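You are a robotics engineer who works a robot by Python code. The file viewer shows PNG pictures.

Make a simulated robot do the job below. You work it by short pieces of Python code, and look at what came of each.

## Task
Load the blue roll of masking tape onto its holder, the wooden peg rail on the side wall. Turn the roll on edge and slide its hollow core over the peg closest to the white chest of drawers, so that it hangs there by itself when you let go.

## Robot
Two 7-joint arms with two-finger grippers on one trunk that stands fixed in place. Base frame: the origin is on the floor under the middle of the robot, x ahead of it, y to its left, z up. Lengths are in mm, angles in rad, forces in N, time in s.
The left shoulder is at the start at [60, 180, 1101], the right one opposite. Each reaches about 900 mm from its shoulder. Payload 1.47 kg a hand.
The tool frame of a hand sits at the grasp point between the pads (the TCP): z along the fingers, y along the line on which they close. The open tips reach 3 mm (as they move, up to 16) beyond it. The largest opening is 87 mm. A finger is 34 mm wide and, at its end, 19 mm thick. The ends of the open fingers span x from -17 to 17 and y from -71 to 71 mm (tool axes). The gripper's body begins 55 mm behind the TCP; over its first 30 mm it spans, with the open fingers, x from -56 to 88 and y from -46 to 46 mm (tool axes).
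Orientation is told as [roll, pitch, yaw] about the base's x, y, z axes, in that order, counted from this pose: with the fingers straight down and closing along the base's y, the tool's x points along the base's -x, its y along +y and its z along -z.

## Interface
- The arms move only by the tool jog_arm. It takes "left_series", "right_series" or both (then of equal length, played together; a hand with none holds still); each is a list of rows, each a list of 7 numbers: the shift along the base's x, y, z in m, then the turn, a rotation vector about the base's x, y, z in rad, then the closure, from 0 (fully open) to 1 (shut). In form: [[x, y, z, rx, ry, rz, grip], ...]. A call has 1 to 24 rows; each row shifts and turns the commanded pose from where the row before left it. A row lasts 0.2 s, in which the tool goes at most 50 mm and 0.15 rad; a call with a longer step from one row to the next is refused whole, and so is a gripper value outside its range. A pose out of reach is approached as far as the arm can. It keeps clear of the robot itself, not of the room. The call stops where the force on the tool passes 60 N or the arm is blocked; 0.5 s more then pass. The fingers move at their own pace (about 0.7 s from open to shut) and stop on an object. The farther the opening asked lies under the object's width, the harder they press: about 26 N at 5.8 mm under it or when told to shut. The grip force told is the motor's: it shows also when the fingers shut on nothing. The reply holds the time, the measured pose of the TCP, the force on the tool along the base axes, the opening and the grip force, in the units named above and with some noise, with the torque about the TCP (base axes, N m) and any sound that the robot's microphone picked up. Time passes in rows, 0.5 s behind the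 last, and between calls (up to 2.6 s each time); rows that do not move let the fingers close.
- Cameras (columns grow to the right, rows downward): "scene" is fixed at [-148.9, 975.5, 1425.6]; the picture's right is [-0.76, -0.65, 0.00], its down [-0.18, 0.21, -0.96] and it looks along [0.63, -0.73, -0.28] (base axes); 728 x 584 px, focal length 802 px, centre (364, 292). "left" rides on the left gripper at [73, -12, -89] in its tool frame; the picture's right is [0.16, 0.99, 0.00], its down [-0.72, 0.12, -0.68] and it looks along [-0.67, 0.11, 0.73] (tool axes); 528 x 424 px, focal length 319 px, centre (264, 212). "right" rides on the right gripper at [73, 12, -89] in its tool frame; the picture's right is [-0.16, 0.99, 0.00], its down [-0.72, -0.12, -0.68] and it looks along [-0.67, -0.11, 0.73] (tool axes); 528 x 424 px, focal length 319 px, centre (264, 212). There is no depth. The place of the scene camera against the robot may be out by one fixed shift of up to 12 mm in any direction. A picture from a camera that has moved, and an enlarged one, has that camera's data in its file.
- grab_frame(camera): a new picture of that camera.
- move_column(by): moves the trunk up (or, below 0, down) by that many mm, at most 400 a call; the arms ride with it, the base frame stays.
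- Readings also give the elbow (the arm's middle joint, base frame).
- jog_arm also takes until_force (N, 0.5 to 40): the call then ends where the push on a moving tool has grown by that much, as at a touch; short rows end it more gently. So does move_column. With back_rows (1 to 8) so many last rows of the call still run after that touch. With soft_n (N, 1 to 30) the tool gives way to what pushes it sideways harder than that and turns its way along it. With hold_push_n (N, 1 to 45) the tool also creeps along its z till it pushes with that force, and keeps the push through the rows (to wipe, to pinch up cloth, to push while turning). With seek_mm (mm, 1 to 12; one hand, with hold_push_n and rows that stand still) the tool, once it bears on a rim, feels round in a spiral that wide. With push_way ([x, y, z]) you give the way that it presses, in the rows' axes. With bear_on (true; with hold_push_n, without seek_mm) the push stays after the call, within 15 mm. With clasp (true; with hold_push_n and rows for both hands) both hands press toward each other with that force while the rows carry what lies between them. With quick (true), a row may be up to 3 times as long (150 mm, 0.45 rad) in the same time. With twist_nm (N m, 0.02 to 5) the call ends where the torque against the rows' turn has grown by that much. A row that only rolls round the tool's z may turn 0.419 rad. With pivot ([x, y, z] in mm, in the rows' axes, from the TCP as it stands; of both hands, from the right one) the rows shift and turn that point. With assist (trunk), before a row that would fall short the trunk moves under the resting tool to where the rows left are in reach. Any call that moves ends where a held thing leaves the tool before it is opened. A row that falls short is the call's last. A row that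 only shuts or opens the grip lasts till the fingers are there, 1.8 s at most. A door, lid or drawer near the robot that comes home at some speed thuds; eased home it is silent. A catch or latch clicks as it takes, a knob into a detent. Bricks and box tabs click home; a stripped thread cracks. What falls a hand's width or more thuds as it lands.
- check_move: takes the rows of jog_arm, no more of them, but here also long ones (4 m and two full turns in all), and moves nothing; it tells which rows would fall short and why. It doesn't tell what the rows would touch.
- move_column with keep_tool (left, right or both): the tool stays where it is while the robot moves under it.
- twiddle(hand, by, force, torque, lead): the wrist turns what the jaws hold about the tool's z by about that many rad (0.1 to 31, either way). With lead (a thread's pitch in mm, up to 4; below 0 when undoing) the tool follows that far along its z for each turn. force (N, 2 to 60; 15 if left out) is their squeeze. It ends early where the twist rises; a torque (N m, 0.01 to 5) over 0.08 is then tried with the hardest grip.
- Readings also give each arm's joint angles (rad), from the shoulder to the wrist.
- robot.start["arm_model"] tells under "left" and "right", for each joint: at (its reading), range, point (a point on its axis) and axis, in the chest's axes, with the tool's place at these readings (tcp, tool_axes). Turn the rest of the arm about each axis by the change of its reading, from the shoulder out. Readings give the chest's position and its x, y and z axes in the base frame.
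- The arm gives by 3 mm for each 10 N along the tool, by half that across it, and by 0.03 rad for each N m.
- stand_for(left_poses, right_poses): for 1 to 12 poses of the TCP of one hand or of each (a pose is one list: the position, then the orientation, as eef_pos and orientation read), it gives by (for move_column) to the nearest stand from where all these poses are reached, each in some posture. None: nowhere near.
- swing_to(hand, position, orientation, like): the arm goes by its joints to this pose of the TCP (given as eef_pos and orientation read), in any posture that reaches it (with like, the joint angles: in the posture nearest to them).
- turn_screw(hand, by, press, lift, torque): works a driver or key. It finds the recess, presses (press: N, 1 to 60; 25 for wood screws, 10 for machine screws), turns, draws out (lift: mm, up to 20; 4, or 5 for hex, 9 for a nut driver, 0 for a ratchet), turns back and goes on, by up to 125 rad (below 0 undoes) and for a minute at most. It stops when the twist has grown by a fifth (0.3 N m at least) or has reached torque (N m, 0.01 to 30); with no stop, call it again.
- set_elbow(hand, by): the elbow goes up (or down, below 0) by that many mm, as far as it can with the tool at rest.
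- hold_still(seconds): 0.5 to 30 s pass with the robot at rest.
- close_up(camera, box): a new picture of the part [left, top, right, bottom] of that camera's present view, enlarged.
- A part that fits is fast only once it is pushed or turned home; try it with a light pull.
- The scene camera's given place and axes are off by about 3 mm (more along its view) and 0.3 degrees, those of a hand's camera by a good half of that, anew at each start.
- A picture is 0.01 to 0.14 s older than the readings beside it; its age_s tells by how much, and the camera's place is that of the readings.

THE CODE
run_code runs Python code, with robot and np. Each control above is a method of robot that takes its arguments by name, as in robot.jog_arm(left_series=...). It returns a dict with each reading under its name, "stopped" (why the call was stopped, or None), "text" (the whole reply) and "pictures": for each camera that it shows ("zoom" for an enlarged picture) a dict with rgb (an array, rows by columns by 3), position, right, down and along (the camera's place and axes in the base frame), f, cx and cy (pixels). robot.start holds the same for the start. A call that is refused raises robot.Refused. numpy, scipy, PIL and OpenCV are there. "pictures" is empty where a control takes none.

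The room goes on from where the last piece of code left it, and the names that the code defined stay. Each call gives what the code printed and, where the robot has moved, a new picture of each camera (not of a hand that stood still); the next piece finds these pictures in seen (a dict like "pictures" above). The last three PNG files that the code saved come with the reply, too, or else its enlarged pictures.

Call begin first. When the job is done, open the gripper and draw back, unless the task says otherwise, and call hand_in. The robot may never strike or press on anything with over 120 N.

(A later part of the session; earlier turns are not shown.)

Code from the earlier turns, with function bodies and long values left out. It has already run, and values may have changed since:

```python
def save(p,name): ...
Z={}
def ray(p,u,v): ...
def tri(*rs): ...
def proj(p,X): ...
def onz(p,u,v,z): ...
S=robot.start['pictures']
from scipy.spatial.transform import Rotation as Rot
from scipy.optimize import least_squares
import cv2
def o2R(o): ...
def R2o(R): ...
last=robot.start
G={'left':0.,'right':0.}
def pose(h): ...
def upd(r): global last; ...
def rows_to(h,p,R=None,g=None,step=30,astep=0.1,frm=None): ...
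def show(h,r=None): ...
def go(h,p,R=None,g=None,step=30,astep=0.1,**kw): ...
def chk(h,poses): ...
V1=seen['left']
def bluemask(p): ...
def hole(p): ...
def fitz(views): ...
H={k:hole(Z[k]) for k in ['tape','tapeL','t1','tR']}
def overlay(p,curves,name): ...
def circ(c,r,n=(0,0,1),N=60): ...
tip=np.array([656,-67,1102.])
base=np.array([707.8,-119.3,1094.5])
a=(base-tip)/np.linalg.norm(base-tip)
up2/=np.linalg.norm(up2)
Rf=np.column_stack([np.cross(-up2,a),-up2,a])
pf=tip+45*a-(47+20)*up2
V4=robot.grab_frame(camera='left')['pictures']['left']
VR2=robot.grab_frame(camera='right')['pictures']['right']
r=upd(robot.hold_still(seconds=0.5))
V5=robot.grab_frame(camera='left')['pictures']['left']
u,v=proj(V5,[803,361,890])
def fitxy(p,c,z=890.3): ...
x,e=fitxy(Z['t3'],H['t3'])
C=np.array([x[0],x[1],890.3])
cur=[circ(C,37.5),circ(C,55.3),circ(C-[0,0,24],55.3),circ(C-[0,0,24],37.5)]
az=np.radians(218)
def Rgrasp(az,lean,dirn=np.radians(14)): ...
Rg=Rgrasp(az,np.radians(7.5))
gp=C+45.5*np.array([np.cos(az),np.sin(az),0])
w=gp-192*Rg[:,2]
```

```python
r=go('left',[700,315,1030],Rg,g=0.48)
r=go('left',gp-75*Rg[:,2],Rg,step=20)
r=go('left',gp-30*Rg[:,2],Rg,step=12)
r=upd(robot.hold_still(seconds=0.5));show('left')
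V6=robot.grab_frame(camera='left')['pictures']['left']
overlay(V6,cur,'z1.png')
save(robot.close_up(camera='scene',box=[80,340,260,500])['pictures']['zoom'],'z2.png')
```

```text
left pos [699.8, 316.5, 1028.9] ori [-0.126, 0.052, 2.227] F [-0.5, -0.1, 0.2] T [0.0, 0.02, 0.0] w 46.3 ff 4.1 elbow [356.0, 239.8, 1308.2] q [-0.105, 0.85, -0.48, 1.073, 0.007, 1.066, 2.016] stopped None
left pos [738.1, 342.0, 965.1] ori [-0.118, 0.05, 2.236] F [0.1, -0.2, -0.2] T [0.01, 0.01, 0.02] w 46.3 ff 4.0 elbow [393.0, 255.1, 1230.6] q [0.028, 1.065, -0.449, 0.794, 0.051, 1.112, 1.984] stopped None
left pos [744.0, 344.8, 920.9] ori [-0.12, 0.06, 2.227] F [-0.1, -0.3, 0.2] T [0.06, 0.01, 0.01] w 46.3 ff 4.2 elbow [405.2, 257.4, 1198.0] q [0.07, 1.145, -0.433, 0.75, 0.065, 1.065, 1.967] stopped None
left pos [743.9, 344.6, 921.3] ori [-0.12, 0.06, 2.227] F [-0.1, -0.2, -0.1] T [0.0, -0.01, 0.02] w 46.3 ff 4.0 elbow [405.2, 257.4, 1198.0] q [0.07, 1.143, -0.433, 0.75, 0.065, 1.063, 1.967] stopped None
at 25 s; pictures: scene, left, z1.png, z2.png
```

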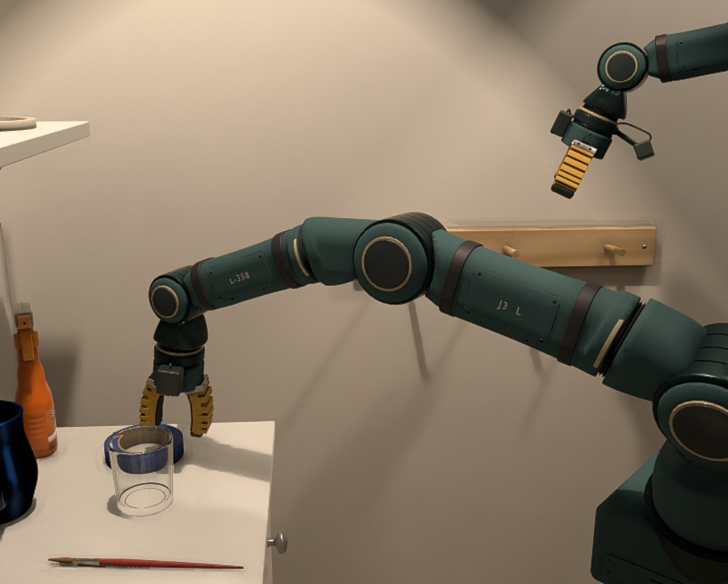

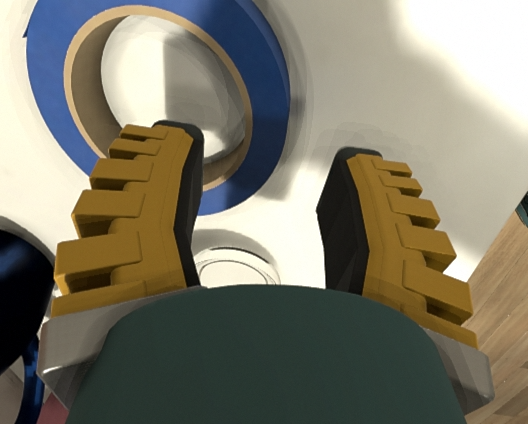

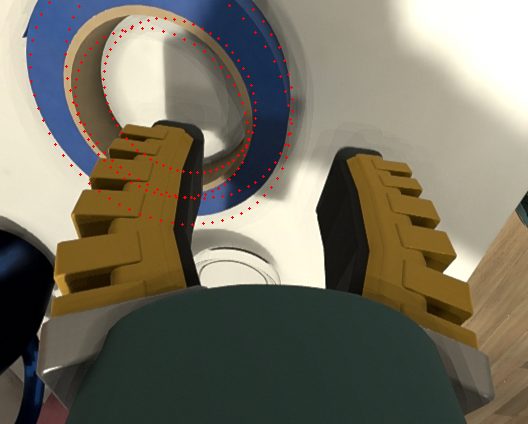

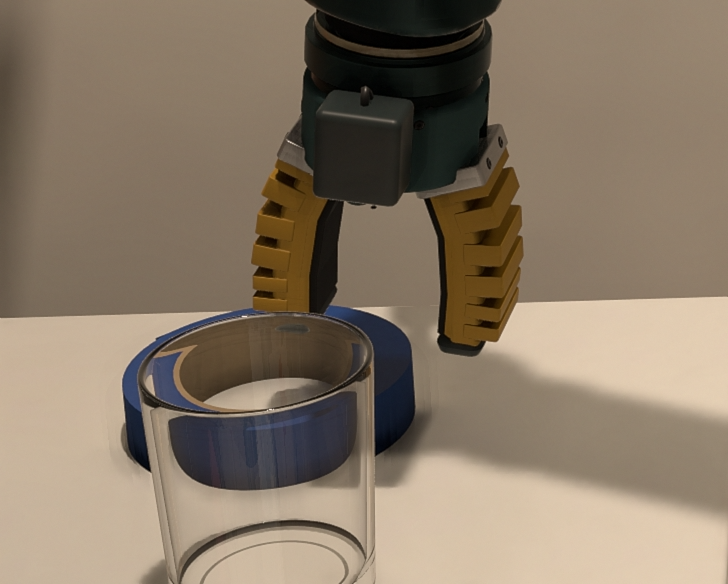

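```python
def innerpts(p,C,vmax):
    m=bluemask(p);cs,_=cv2.findContours(m,cv2.RETR_LIST,cv2.CHAIN_APPROX_NONE)
    pts=np.vstack([c[:,0,:] for c in cs if len(c)>200]).astype(float)+.5
    P=np.array([onz(p,u,v,C[2]) for u,v in pts]);rr=np.hypot(P[:,0]-C[0],P[:,1]-C[1])
    return pts[(rr>35)&(rr<47)&(pts[:,1]>3)&(pts[:,1]<vmax)]
Z['t4']=robot.close_up(camera='left',box=[20,0,300,224])['pictures']['zoom']
H['t4']=innerpts(Z['t4'],C,220)
print(fitxy(Z['t4'],H['t4']))
x,e=fitz([(Z[k],H[k]) for k in ('t3','t4')]);print(x,e)
c=x[:3];s=x[3]/41
overlay(Z['t4'],[circ(c,37.5*s),circ(c,55.3*s),circ(c-[0,0,24],55.3*s),circ(c-[0,0,24],37.5*s)],'z1.png')
```

```text
(array([786.982, 370.781,  40.211]), np.float64(0.05402545167435023))
[ 710.274  267.397 1020.664   77.77 ] 8.834455791295868
at 25 s; pictures: z1.png
```

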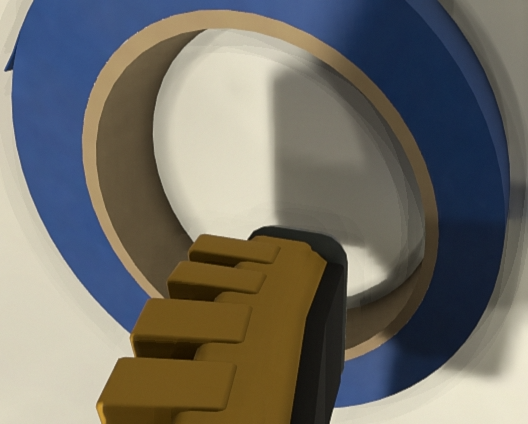

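```python
for z in [882,885,887,889,891]:
    print(z,[fitxy(Z[k],H[k],z)[0].round(1) for k in ('t3','t4')],[fitxy(Z[k],H[k],z)[0].round(1) for k in ('tapeL','t1','t2')])
```

```text
882 [array([790.6, 376. ,  42.1]), array([787.1, 376. ,  42.9])] [array([788.1, 298.1,  42.3]), array([787.6, 297. ,  42.4]), array([781.4, 299.5,  42.7])]
885 [array([788. , 375.1,  41.6]), array([787. , 374.1,  41.9])] [array([785.2, 298.1,  41.9]), array([784.9, 296.8,  41.9]), array([780.9, 298.1,  42. ])]
887 [array([786.3, 374.4,  41.2]), array([787. , 372.9,  41.3])] [array([783.2, 298. ,  41.7]), array([783.1, 296.6,  41.5]), array([780.6, 297.2,  41.5])]
889 [array([784.6, 373.8,  40.9]), array([787. , 371.6,  40.6])] [array([781.3, 298. ,  41.5]), array([781.3, 296.5,  41.2]), array([780.3, 296.3,  41. ])]
891 [array([782.9, 373.2,  40.5]), array([787. , 370.3,  40. ])] [array([779.3, 298. ,  41.3]), array([779.6, 296.3,  40.9]), array([779.9, 295.4,  40.5])]
at 25 s; pictures: none, as the robot has not moved
```

```python
C=np.array([786.5,373,887.5])
cur=[circ(C,37.8),circ(C,55.8),circ(C-[0,0,24],55.8),circ(C-[0,0,24],37.8)]
gp=C+45.5*np.array([np.cos(az),np.sin(az),0]);gp[2]=884.5;print(gp)
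r=go('left',gp-28*Rg[:,2],Rg,g=0.56,step=6)
r=go('left',gp,Rg,step=4,until_force=3)
r=upd(robot.hold_still(seconds=0.5));show('left');print(r['left_mean force'])
V7=robot.grab_frame(camera='left')['pictures']['left']
overlay(V7,cur,'z1.png')
save(robot.close_up(camera='scene',box=[90,370,240,490])['pictures']['zoom'],'z2.png')
```

```text
[750.646 344.987 884.5  ]
left pos [747.0, 344.1, 911.5] ori [-0.12, 0.048, 2.235] F [0.1, 0.9, 0.0] T [0.04, 0.01, -0.01] w 39.8 ff 4.6 elbow [407.3, 258.0, 1187.6] q [0.077, 1.176, -0.438, 0.709, 0.065, 1.079, 1.981] stopped None
left pos [750.4, 345.9, 882.8] ori [-0.117, 0.053, 2.232] F [-0.8, -0.3, 0.2] T [0.0, 0.0, 0.0] w 39.8 ff 4.0 elbow [410.4, 256.2, 1166.6] q [0.103, 1.23, -0.429, 0.674, 0.072, 1.056, 1.972] stopped None
left pos [750.3, 346.0, 882.7] ori [-0.116, 0.055, 2.233] F [-0.8, 0.1, 0.0] T [0.0, 0.02, 0.01] w 39.8 ff 4.4 elbow [410.4, 256.2, 1166.6] q [0.103, 1.23, -0.429, 0.672, 0.072, 1.054, 1.972] stopped None
[0.55, -0.02, -0.24]
at 28 s; pictures: scene, left, z1.png, z2.png
```

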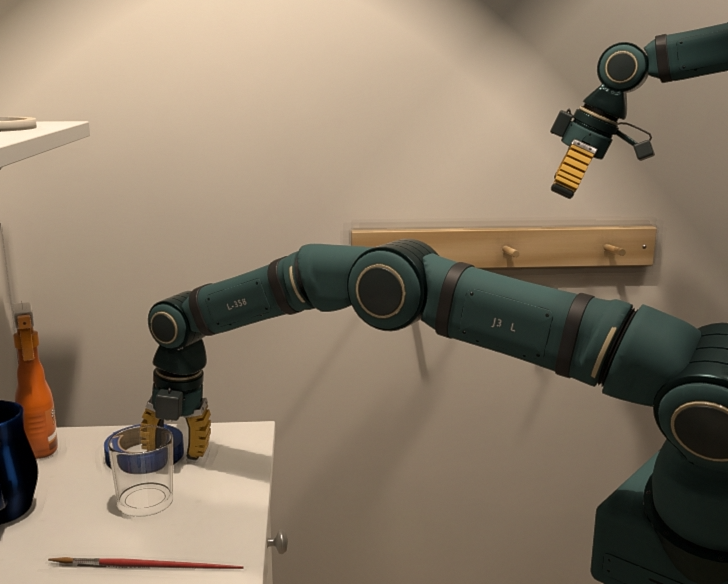

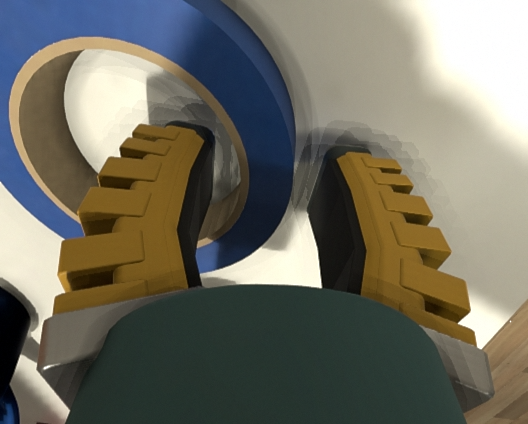

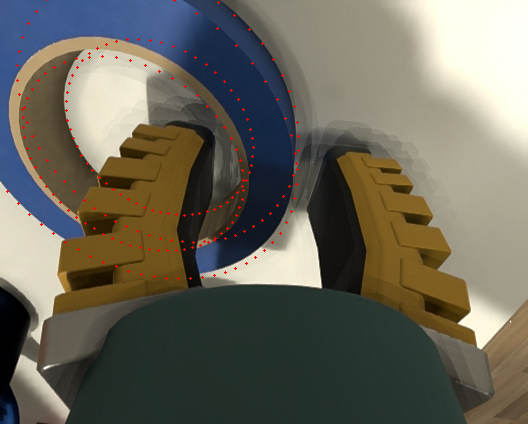

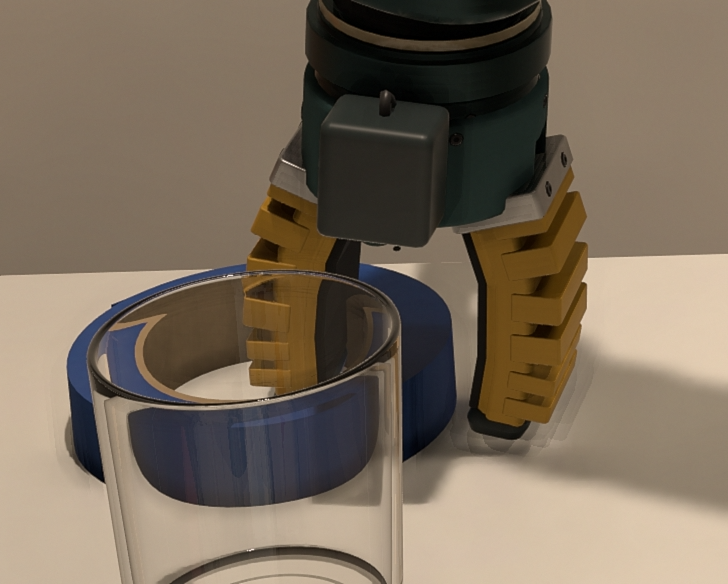

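```python
G['left']=1.0
r=upd(robot.jog_arm(left_series=[[0,0,0,0,0,0,g] for g in (0.65,0.72,0.8,0.9,1,1,1)]));show('left')
p,Rn=pose('left')
r=go('left',p+[-3,-3,35],None,step=7)
r=upd(robot.hold_still(seconds=1));show('left');print(r['left_mean force'])
save(robot.close_up(camera='scene',box=[90,350,260,490])['pictures']['zoom'],'z2.png')
```

```text
left pos [749.9, 346.2, 883.9] ori [-0.116, 0.056, 2.228] F [0.0, 0.4, 3.5] T [-0.01, 0.05, -0.08] w 11.1 ff 26.1 elbow [410.0, 256.9, 1166.8] q [0.103, 1.229, -0.428, 0.672, 0.073, 1.058, 1.969] stopped None
left pos [746.2, 343.1, 917.8] ori [-0.113, 0.053, 2.23] F [0.0, 0.5, 0.1] T [-0.03, 0.04, 0.0] w 9.6 ff 24.5 elbow [408.5, 259.0, 1192.7] q [0.072, 1.166, -0.435, 0.714, 0.068, 1.086, 1.974] stopped None
left pos [746.5, 343.2, 917.6] ori [-0.113, 0.053, 2.23] F [0.1, -0.2, -1.5] T [-0.03, 0.06, 0.02] w 9.6 ff 25.0 elbow [407.3, 256.9, 1192.9] q [0.073, 1.166, -0.435, 0.714, 0.068, 1.086, 1.974] stopped None
[0.16, 0.14, -1.05]
at 33 s; pictures: scene, left, z2.png
```

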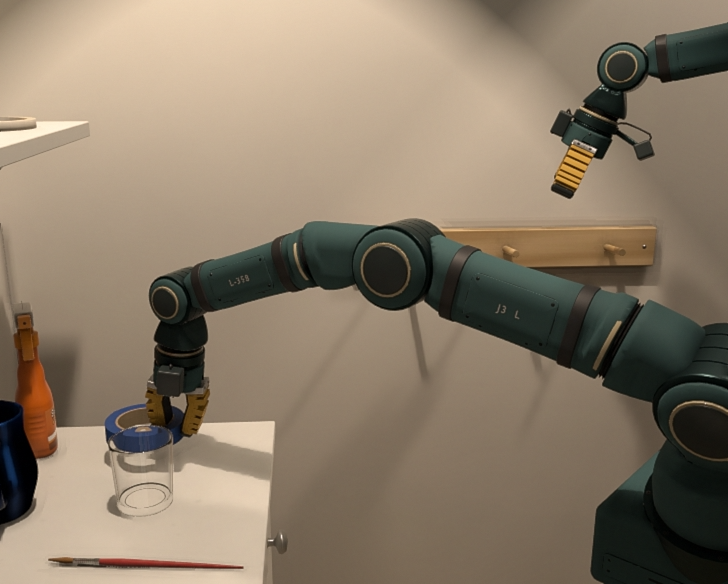

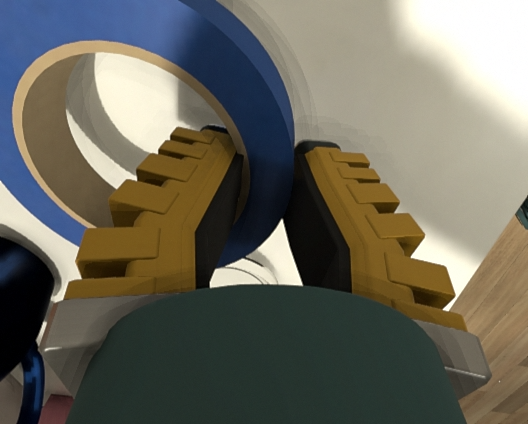

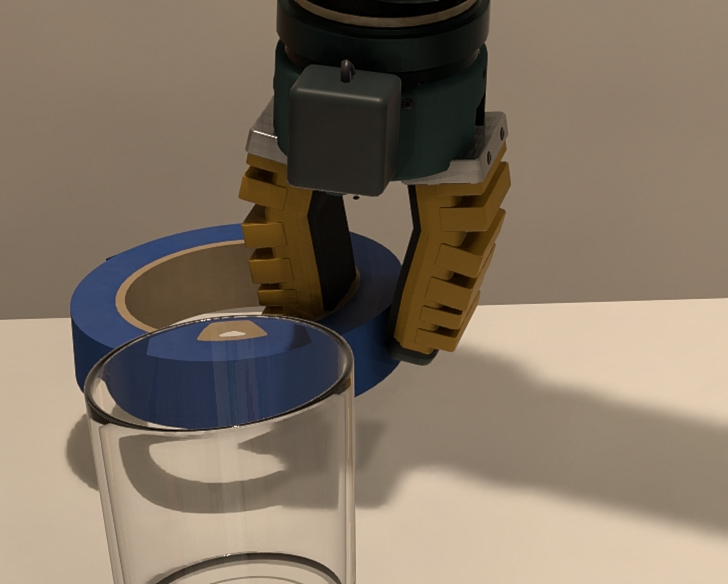

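```python
def inhand(name=None,x0=None,pic=None):
    p=pic or robot.grab_frame(camera='left')['pictures']['left']
    P0,Rn=pose('left')
    q=dict(p);q['position']=Rn.T@(np.array(p['position'])-P0)
    for k in('right','down','along'):q[k]=Rn.T@np.array(p[k])
    im=np.asarray(p['rgb']).astype(int)
    m=bluemask(p);cs,_=cv2.findContours(m,cv2.RETR_LIST,cv2.CHAIN_APPROX_NONE)
    pts=np.vstack([c[:,0,:] for c in cs if len(c)>100]).astype(float)+.5
    def nrm(x): n=np.array([x[3],x[4],1.]);return n/np.linalg.norm(n)
    def rad(x,pts):
        n=nrm(x);D=q['along'][None]+np.outer((pts[:,0]-q['cx'])/q['f'],q['right'])+np.outer((pts[:,1]-q['cy'])/q['f'],q['down'])
        t=((x[:3]-q['position'])@n)/(D@n);return np.linalg.norm(q['position']+D*t[:,None]-x[:3],axis=1)
    x=np.array(x0 if x0 is not None else [0,-46,-9,0.05,-0.1],float)
    for tol in (6,3,1.5):
        rr=rad(x,pts);ok=(pts[:,0]>3)&(pts[:,1]>3)
        s1=pts[ok&(abs(rr-41.2)<tol)]
        s2=pts[ok&(abs(rr-55.7)<tol)&(pts[:,1]>190)&((pts[:,0]<75)|((pts[:,0]>222)&(pts[:,0]<270)&(pts[:,1]>235)))]
        s=least_squares(lambda x:np.r_[rad(x,s1)-41.2,rad(x,s2)-55.7],x,loss='cauchy',f_scale=0.4);x=s.x
    n=nrm(x);c=x[:3]
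    if name:overlay(q,[circ(c,41.2,n),circ(c,55.7,n),circ(c+24*n,55.7,n),circ(c+24*n,37.8,n)],name)
    print('in hand: face centre',c.round(1),'axis',n.round(3),'rms',np.std(s.fun).round(2),len(s1),len(s2))
    return x,c,n
xh,ch,nh=inhand('z1.png')
p,Rn=pose('left')
r=go('left',[738,320,960],None,step=12)
r=go('left',[725,260,975],None,step=12)
r=upd(robot.hold_still(seconds=1));show('left');print(r['left_mean force'])
xh,ch,nh=inhand('z2.png',xh)
```

```text
in hand: face centre [  5.  -46.   -7.4] axis [-0.185  0.186  0.965] rms 0.45 424 0
left pos [739.4, 318.2, 960.3] ori [-0.113, 0.053, 2.23] F [0.1, 0.4, -1.3] T [0.01, 0.04, 0.02] w 9.6 ff 23.9 elbow [396.6, 242.1, 1235.0] q [-0.009, 1.065, -0.452, 0.834, 0.054, 1.086, 2.007] stopped None
left pos [725.5, 261.6, 978.0] ori [-0.113, 0.053, 2.23] F [0.1, 0.1, -0.2] T [-0.04, 0.05, 0.01] w 9.6 ff 24.7 elbow [378.0, 214.8, 1270.8] q [-0.126, 0.988, -0.442, 1.005, 0.005, 1.025, 2.11] stopped None
left pos [725.6, 262.1, 977.6] ori [-0.113, 0.053, 2.23] F [-0.4, -0.2, -1.1] T [0.0, 0.03, 0.01] w 9.6 ff 24.6 elbow [378.0, 214.8, 1270.8] q [-0.124, 0.988, -0.442, 1.004, 0.005, 1.025, 2.11] stopped None
[-0.24, -0.03, -0.8]
in hand: face centre [  3.1 -44.8  -7.6] axis [-0.177  0.207  0.962] rms 0.46 418 0
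at 37 s; pictures: scene, left, z1.png, z2.png
```

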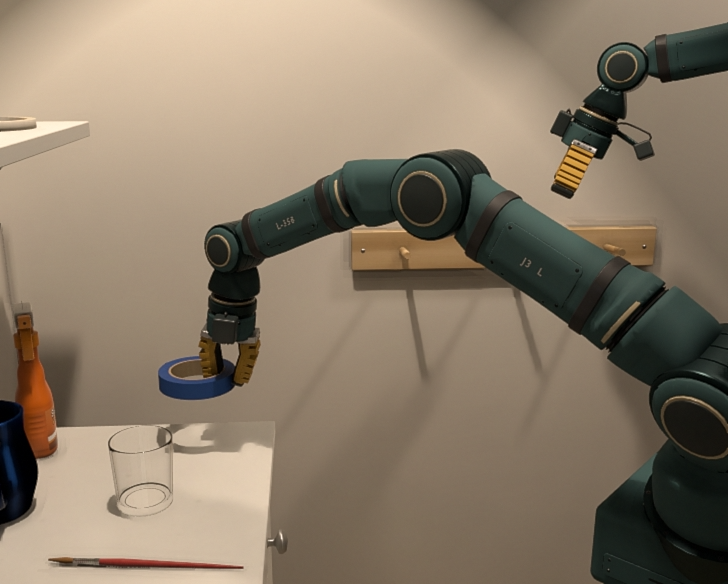

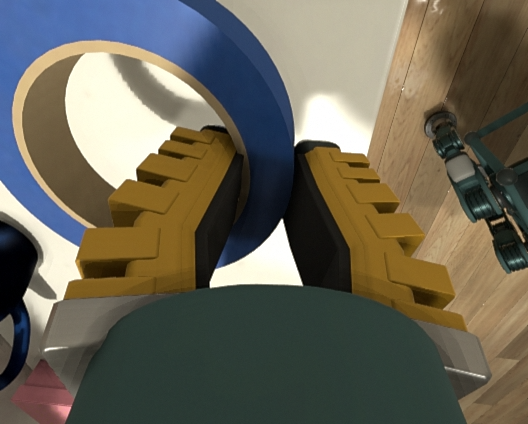

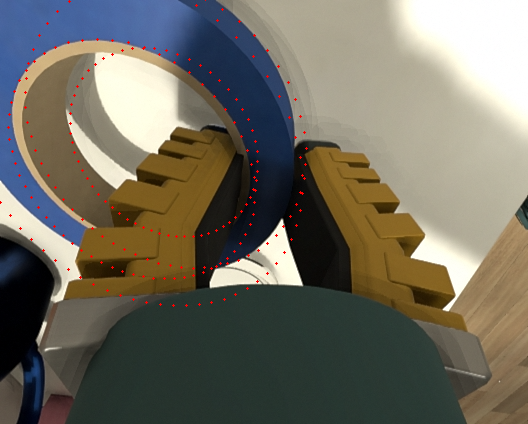

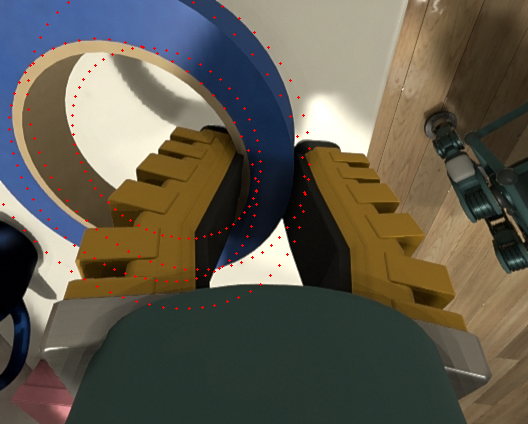

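```python
xh,ch,nh=inhand('z1.png',[2,-45,1.5,-0.053,0.12])
save(robot.close_up(camera='scene',box=[145,310,285,422])['pictures']['zoom'],'z2.png')
VR3=robot.grab_frame(camera='right')['pictures']['right']
P0,Rn=pose('left');cw=P0+Rn@ch;nw=Rn@nh
overlay(VR3,[circ(cw,41.2,nw,30),circ(cw,55.7,nw,30),circ(cw+24*nw,55.7,nw,30)],'z3.png')
```

```text
in hand: face centre [  0.1 -47.2   4.3] axis [-0.048  0.085  0.995] rms 0.27 454 115
at 37 s; pictures: z1.png, z2.png, z3.png
```

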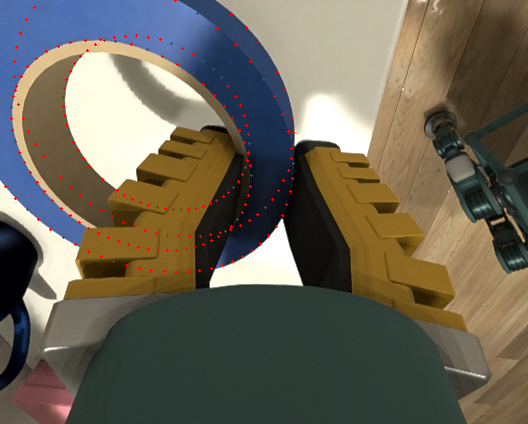

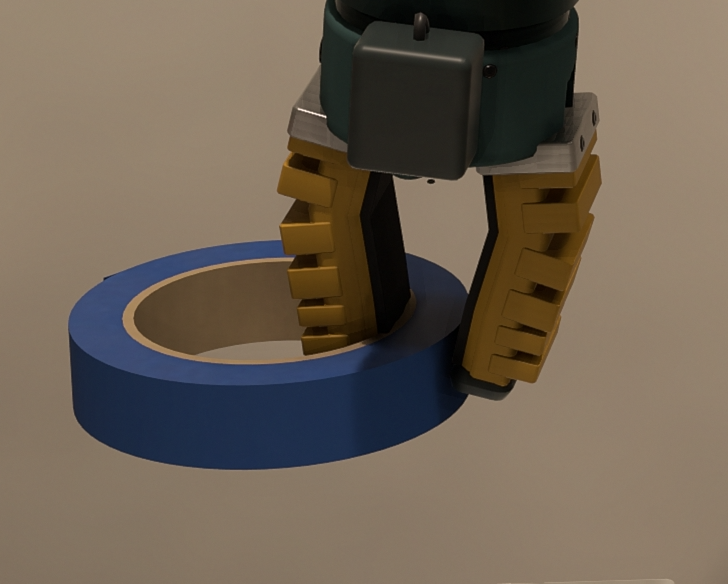

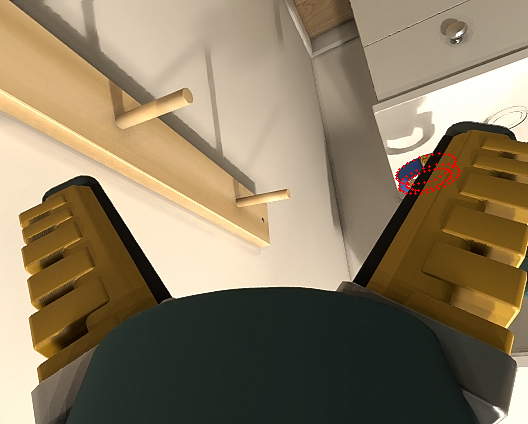

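```python
# hand orientation that puts the roll's axis along the peg
Ral=Rot.align_vectors([[0,0,1],[0,1,0]],[nh,np.array([0,1,0])-nh*nh[1]])[0].as_matrix()
Rh=Rf@Ral;print(Rh,Rh@nh,a)
ppre=tip-75*a-18*up2-Rh@(ch+24*nh);print(ppre)
p,Rn=pose('left')
Rmid=Rot.from_rotvec(0.5*Rot.from_matrix(Rh@Rn.T).as_rotvec()).as_matrix()@Rn
chk('left',[([715,240,1040],Rn),([715,240,1040],Rmid),([715,230,1050],Rh),([600,60,1050],Rh),(ppre,Rh),(ppre+135*a,Rh),(ppre+135*a-15*up2,Rh)])
r=go('left',[715,240,1040],None,step=15)
r=go('left',[715,240,1040],Rmid,astep=0.06)
xh,ch,nh=inhand(None,xh)
```

```text
[[-0.744 -0.012  0.669]
 [-0.669  0.012 -0.743]
 [ 0.001 -1.    -0.017]] [ 0.7   -0.707 -0.101] [ 0.7   -0.707 -0.101]
[ 582.038    8.12  1046.958]
every row is in reach
left pos [714.6, 239.6, 1036.6] ori [-0.115, 0.055, 2.23] F [0.7, -0.1, -1.5] T [-0.04, 0.04, 0.04] w 9.6 ff 24.6 elbow [358.5, 204.2, 1305.6] q [-0.208, 0.897, -0.463, 1.038, -0.009, 1.101, 2.149] stopped None
left pos [712.5, 240.7, 1041.7] ori [-0.848, 0.322, 1.467] F [0.4, 0.2, -0.9] T [0.0, 0.02, -0.01] w 9.6 ff 24.7 elbow [288.0, 357.2, 1328.8] q [0.417, 0.625, 0.353, 1.653, 0.033, 0.103, 1.215] stopped None
in hand: face centre [  1.2 -46.6   4.6] axis [-0.053  0.091  0.994] rms 0.26 472 108
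at 43 s; pictures: scene, left
```

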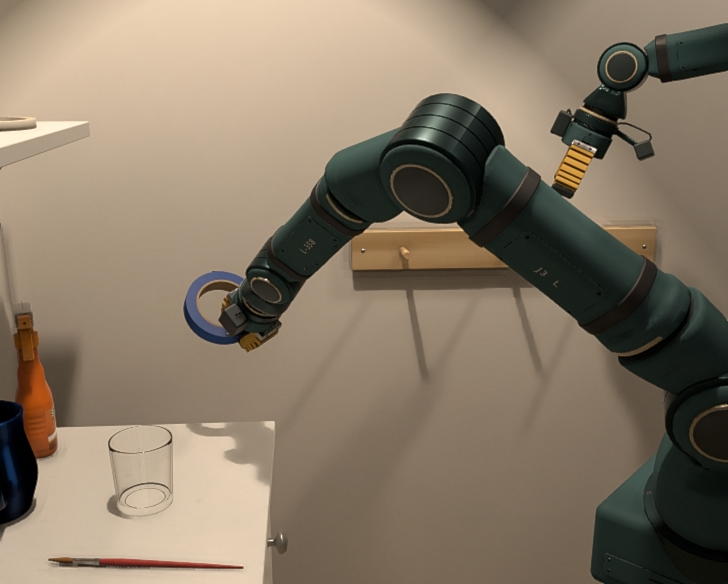

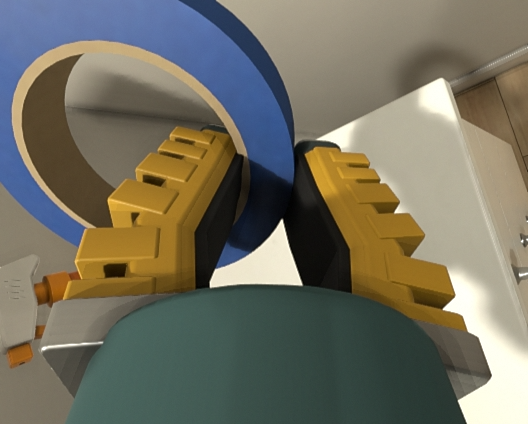

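```python
r=go('left',[715,230,1050],Rh,astep=0.06)
r=upd(robot.hold_still(seconds=1));show('left');print(r['left_mean force'])
xh,ch,nh=inhand('z1.png',xh)
```

```text
left pos [716.2, 229.8, 1050.5] ori [-1.556, -0.002, 0.735] F [-0.6, 0.3, -1.2] T [0.0, 0.02, 0.02] w 9.6 ff 24.5 elbow [265.1, 472.7, 1025.2] q [1.077, 1.478, 1.524, 1.506, -0.483, 0.435, 0.276] stopped None
left pos [716.1, 229.6, 1050.8] ori [-1.556, -0.002, 0.736] F [-0.4, -0.1, -1.5] T [-0.01, 0.01, -0.01] w 9.6 ff 24.6 elbow [265.1, 472.7, 1025.2] q [1.077, 1.477, 1.522, 1.508, -0.483, 0.433, 0.278] stopped None
[-0.02, -0.09, -0.91]
in hand: face centre [  1.2 -45.3   1.4] axis [-0.045  0.073  0.996] rms 0.32 449 121
at 47 s; pictures: scene, left, z1.png
```

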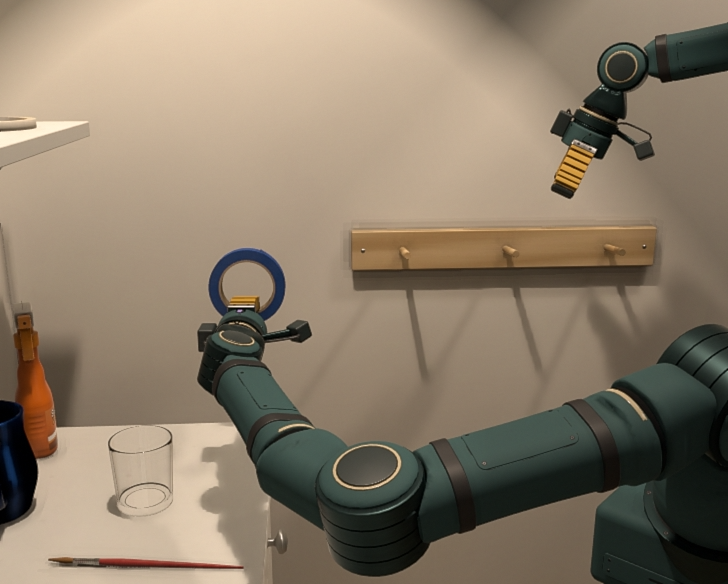

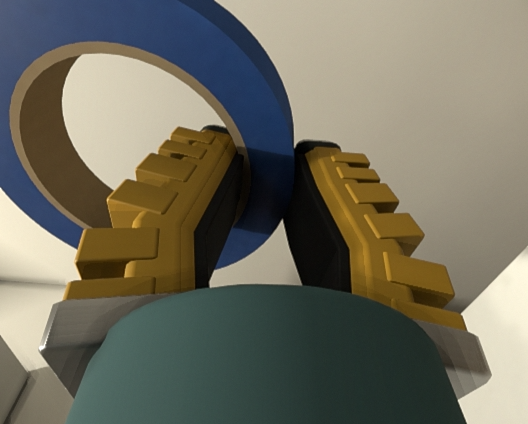

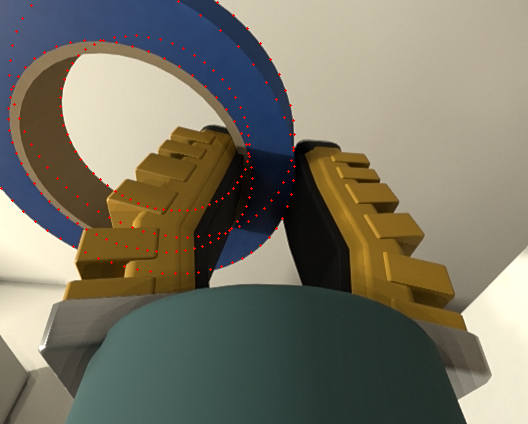

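```python
ppre=tip-75*a-18*up2-Rh@(ch+24*nh);print(ppre)
r=go('left',[630,110,1050],Rh,step=18)
r=go('left',ppre,Rh,step=15)
r=upd(robot.hold_still(seconds=1));show('left');print(r['left_mean force'])
xh,ch,nh=inhand(None,xh)
V8=robot.grab_frame(camera='left')['pictures']['left']
overlay(V8,[[tip+t*(base-tip) for t in np.linspace(0,1,8)]],'z1.png');print(proj(V8,tip),proj(V8,base))
VR4=robot.grab_frame(camera='right')['pictures']['right']
P0,Rn=pose('left');cw=P0+Rn@ch;nw=Rn@nh
overlay(VR4,[circ(cw,41.2,nw,30),circ(cw,55.7,nw,30),circ(cw+24*nw,55.7,nw,30),[tip,base]],'z2.png')
```

```text
[ 584.843    6.75  1048.54 ]
left pos [628.0, 109.5, 1048.3] ori [-1.546, -0.002, 0.73] F [-0.5, -0.2, -1.6] T [0.04, 0.04, -0.02] w 9.6 ff 24.5 elbow [258.6, 486.3, 1069.4] q [1.091, 1.335, 1.337, 1.976, -0.463, -0.038, 0.361] stopped None
left pos [585.5, 6.1, 1049.4] ori [-1.555, -0.002, 0.736] F [-0.6, 0.3, -1.0] T [0.03, 0.0, -0.03] w 9.6 ff 24.6 elbow [307.3, 448.3, 1114.6] q [0.878, 1.23, 1.175, 2.149, -0.419, -0.422, 0.417] stopped None
left pos [585.8, 6.3, 1049.2] ori [-1.555, -0.002, 0.736] F [0.3, -0.8, -0.7] T [0.0, 0.01, 0.01] w 9.6 ff 25.1 elbow [307.3, 448.3, 1114.6] q [0.878, 1.232, 1.175, 2.147, -0.421, -0.421, 0.417] stopped None
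[0.14, 0.16, -0.91]
in hand: face centre [  0.3 -45.5   1.5] axis [-0.049  0.064  0.997] rms 0.28 452 122
[170.646  73.769] [200.175  44.114]
at 53 s; pictures: scene, left, z1.png, z2.png
```

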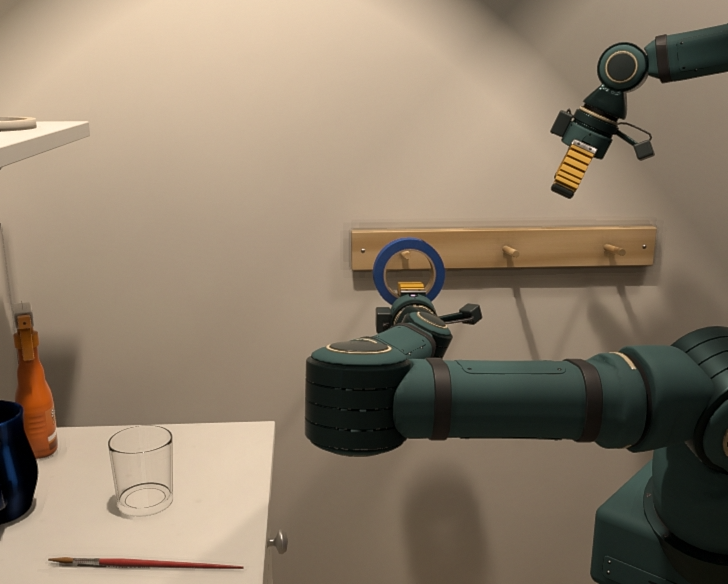

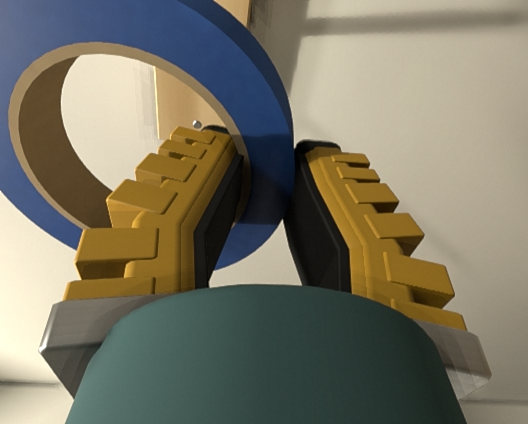

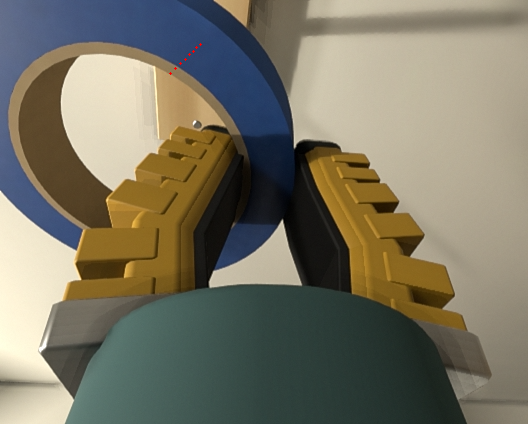

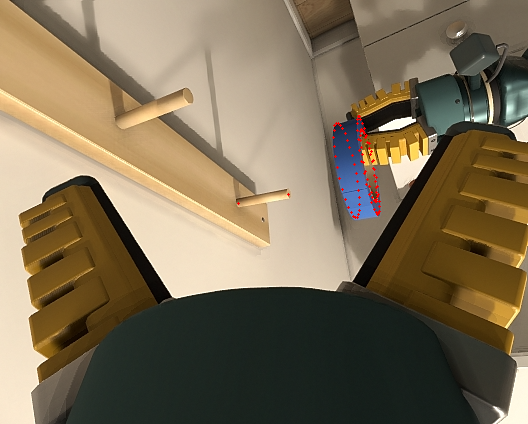

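```python
def target(s,drop=18): # roll's front face s mm past the tip, centre `drop` below the peg axis
    return tip+s*a-drop*up2-Rh@(ch+24*nh)
r=go('left',target(-10),Rh,step=8,until_force=4)
r=upd(robot.hold_still(seconds=0.5))
V9=robot.grab_frame(camera='left')['pictures']['left']
overlay(V9,[[tip+t*(base-tip) for t in np.linspace(0,1,8)]],'z1.png');print(proj(V9,tip),proj(V9,base))
Z['s3']=robot.close_up(camera='scene',box=[340,215,480,327])['pictures']['zoom'];save(Z['s3'],'z2.png')
save(robot.close_up(camera='right',box=[210,110,390,254])['pictures']['zoom'],'z3.png')
```

```text
left pos [630.5, -39.2, 1040.4] ori [-1.555, 0.006, 0.737] F [0.2, 0.5, -2.0] T [-0.02, 0.0, -0.01] w 9.6 ff 25.0 elbow [353.1, 400.5, 1102.0] q [0.71, 1.302, 1.133, 1.969, -0.405, -0.414, 0.412] stopped None
[120.229 120.721] [171.906  69.672]
at 56 s; pictures: scene, left, z1.png, z2.png, z3.png
```

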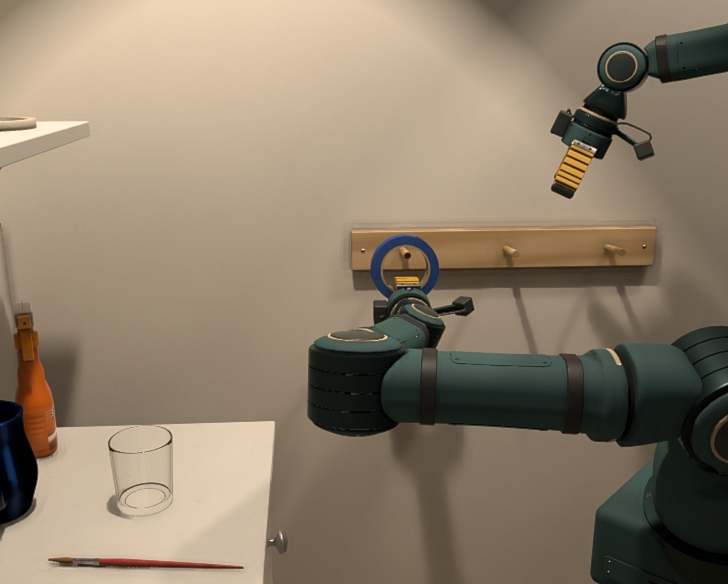

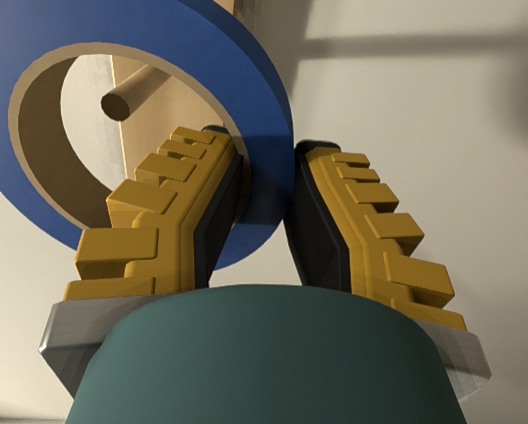

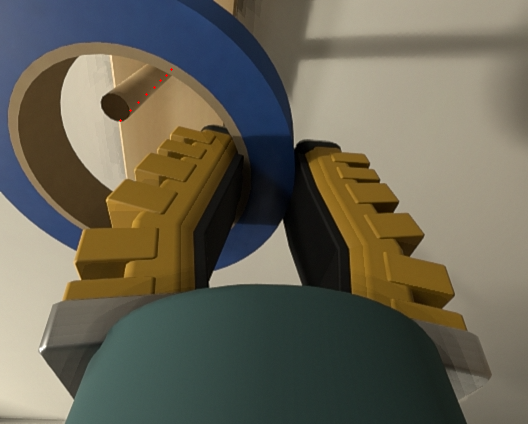

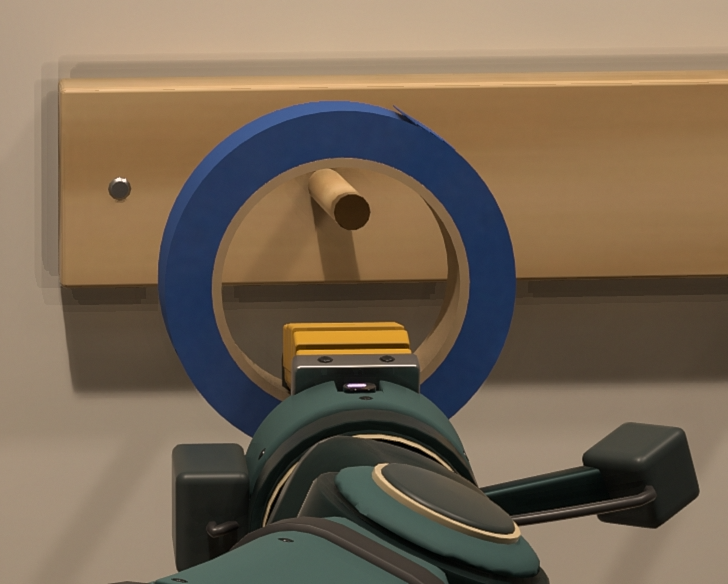

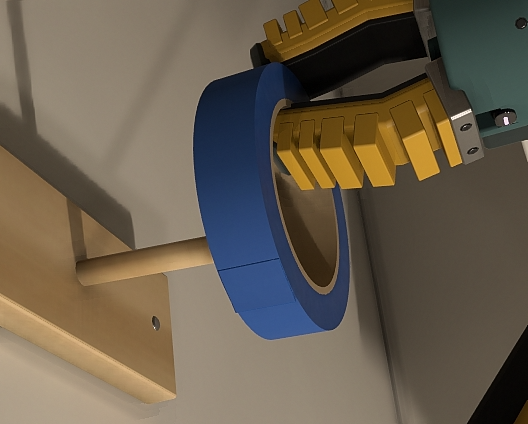

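```python
t_new,e=tri(ray(V9,115,107),ray(Z['p1'],390,189));print(t_new,e,t_new-tip)
P0,Rn=pose('left');cw=P0+Rn@ch
side=np.cross(a,up2)
# offset seen by the scene camera, relative to the roll (cancels that camera's own shift)
o,d=ray(Z['s3'],341,283);cs=o+d*((cw-o)@a)/(d@a)
o,d=ray(Z['s3'],352,211);ts=o+d*((cs+34*a-o)@a)/(d@a)
print('scene: side',(ts-cs)@side,'up',(ts-cs)@up2,' hand cams: side',(t_new-cw)@side,'up',(t_new-cw)@up2,'along',(t_new-cw)@a)
base=base+(t_new-tip);tip=t_new
r=go('left',target(-8,19),Rh,step=4,until_force=4)
r=go('left',target(35,19),Rh,step=5,until_force=3)
r=upd(robot.hold_still(seconds=0.5));print(r['left_mean force'])
Z['s4']=robot.close_up(camera='scene',box=[340,215,480,327])['pictures']['zoom'];save(Z['s4'],'z2.png')
save(robot.close_up(camera='right',box=[210,110,390,254])['pictures']['zoom'],'z3.png')
```

```text
[ 651.4  -70.  1104. ] [1.2, 1.2] [-4.6 -3.   2. ]
scene: side 7.553752298215737 up 18.20038572762264  hand cams: side 6.803295116366501 up 21.506467150692142 along 32.72124432812261
left pos [627.0, -45.2, 1043.0] ori [-1.553, 0.01, 0.727] F [0.2, 0.4, -1.6] T [0.03, 0.03, 0.01] w 9.6 ff 24.6 elbow [354.9, 399.8, 1106.4] q [0.702, 1.295, 1.133, 1.977, -0.394, -0.419, 0.412] stopped None
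left pos [655.1, -75.0, 1037.3] ori [-1.557, -0.008, 0.731] F [-0.4, 0.5, -1.1] T [0.01, 0.04, 0.0] w 9.6 ff 24.5 elbow [375.0, 366.6, 1098.4] q [0.599, 1.346, 1.114, 1.845, -0.401, -0.401, 0.403] stopped None
[0.08, 0.23, -0.97]
at 60 s; pictures: scene, left, z2.png, z3.png
```

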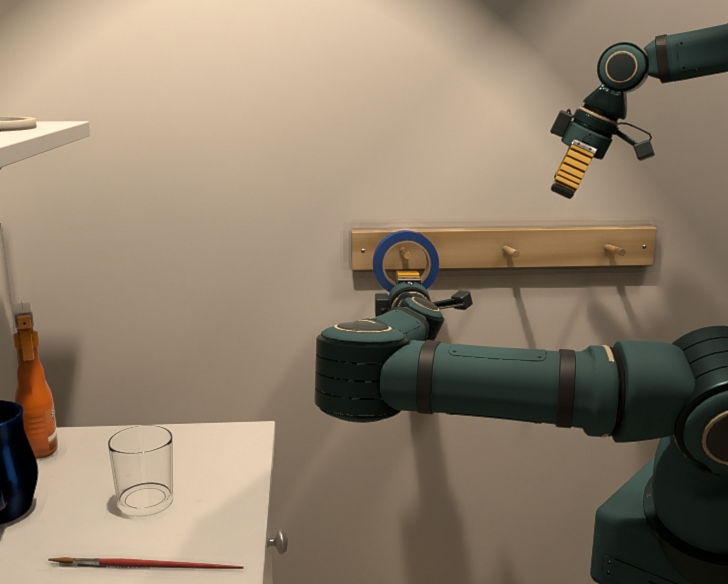

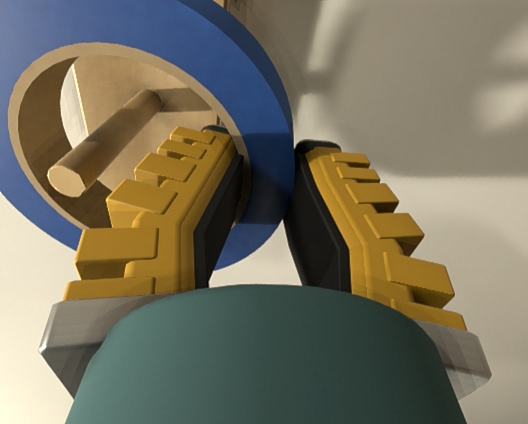

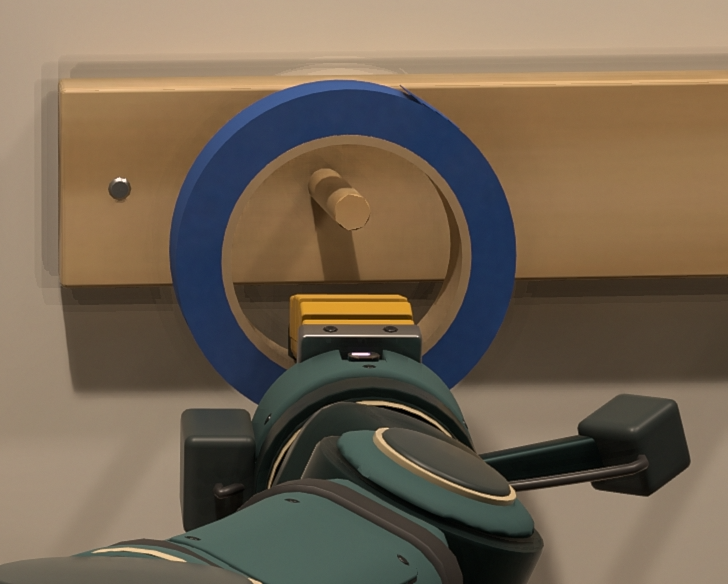

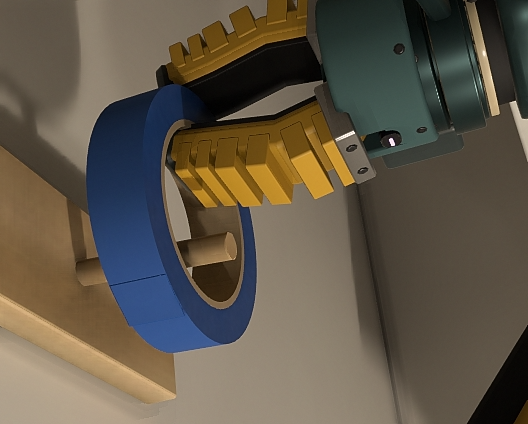

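```python
V10=seen['left']
t3,e=tri(ray(V10,67,181),ray(Z['p1'],390,189));b3,e2=tri(ray(V10,150,101),ray(Z['p1'],187,225))
print(t3,e,b3,e2,np.linalg.norm(b3-t3),'len from tip',(b3-tip)@a)
L=(b3-tip)@a
s_in=min(L-11,62)
r=go('left',target(s_in,19),Rh,step=4,until_force=3)
r=upd(robot.hold_still(seconds=0.5));print(r['left_mean force'])
r=go('left',target(s_in,28),Rh,step=2,until_force=2)
r=upd(robot.hold_still(seconds=1));print(r['left_mean force'])
Z['s4']=robot.close_up(camera='scene',box=[340,215,480,327])['pictures']['zoom'];save(Z['s4'],'z2.png')
save(robot.close_up(camera='right',box=[200,120,360,248])['pictures']['zoom'],'z3.png')
```

```text
[ 652.3  -69.6 1103.9] [0.9, 0.9] [ 703.8 -121.  1095.5] [0.9, 0.9] 73.24459024392178 len from tip 73.59427958568853
left pos [675.7, -92.5, 1035.9] ori [-1.558, 0.001, 0.731] F [0.1, 1.3, -0.5] T [-0.01, 0.04, 0.01] w 9.6 ff 24.5 elbow [386.6, 343.8, 1091.1] q [0.538, 1.386, 1.112, 1.745, -0.405, -0.37, 0.41] stopped None
[-0.21, -0.21, -0.97]
left pos [675.2, -93.7, 1025.7] ori [-1.547, 0.002, 0.733] F [0.2, 0.7, -1.3] T [0.02, 0.03, -0.02] w 9.6 ff 24.6 elbow [388.2, 342.0, 1087.2] q [0.538, 1.398, 1.101, 1.744, -0.41, -0.374, 0.405] stopped None
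[0.01, -0.12, -0.96]
at 64 s; pictures: scene, left, z2.png, z3.png
```

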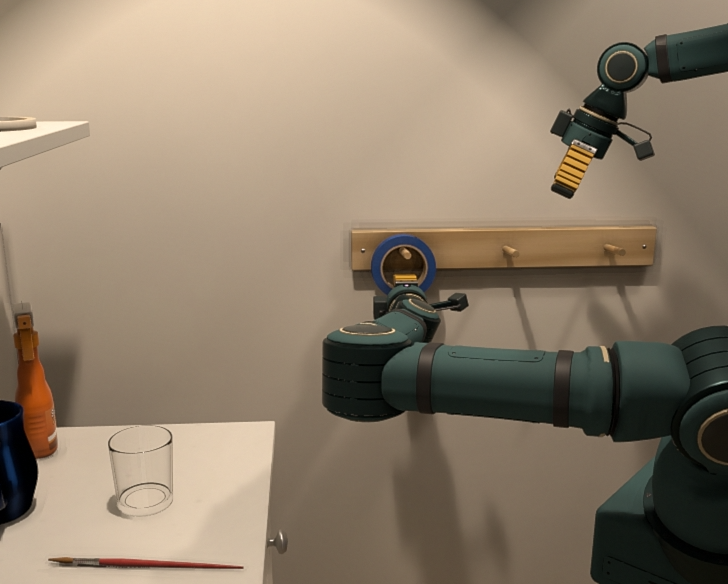

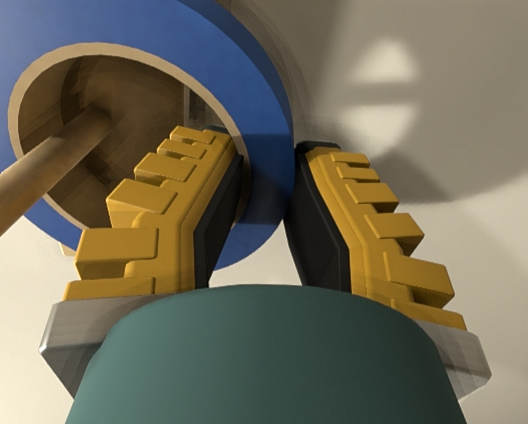

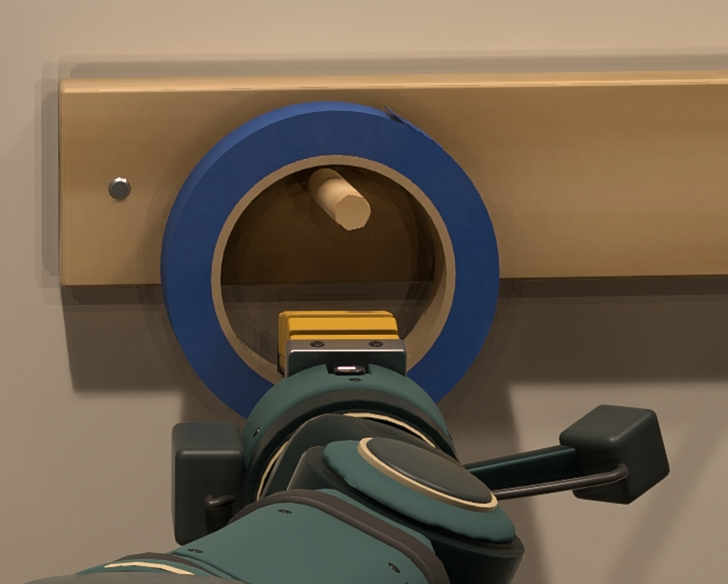

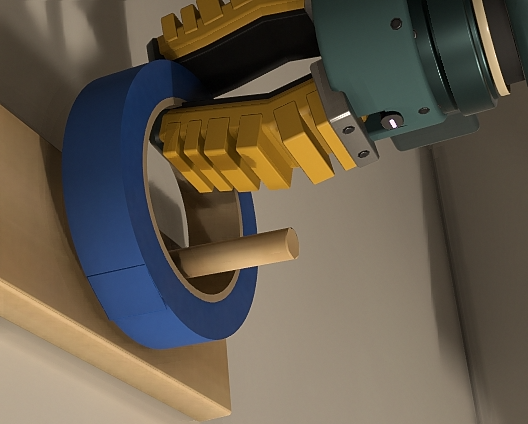

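```python
r=upd(robot.jog_arm(left_series=[[*(1.5*side/1000),0,0,0,1.0]]))
for i in range(7):
    r=upd(robot.jog_arm(left_series=[[0,0,-0.001,0,0,0,1.0]]))
    r=upd(robot.hold_still(seconds=1));f=r['left_mean force'];print(i,r['left_eef_pos'],f)
    if f[2]>-0.35:break
save(robot.close_up(camera='scene',box=[340,215,480,327])['pictures']['zoom'],'z2.png')
```

```text
0 [674.8, -94.0, 1025.4] [0.28, 0.13, -1.11]
1 [673.5, -94.8, 1022.6] [0.16, -0.04, -1.1]
2 [674.5, -95.2, 1022.2] [-0.12, 0.13, -0.7]
3 [672.9, -95.2, 1022.8] [0.08, -0.1, -1.12]
4 [674.3, -95.4, 1020.9] [-0.27, -0.03, -1.11]
5 [674.2, -95.4, 1020.3] [-0.24, 0.02, 1.49]
at 74 s; pictures: scene, left, z2.png
```

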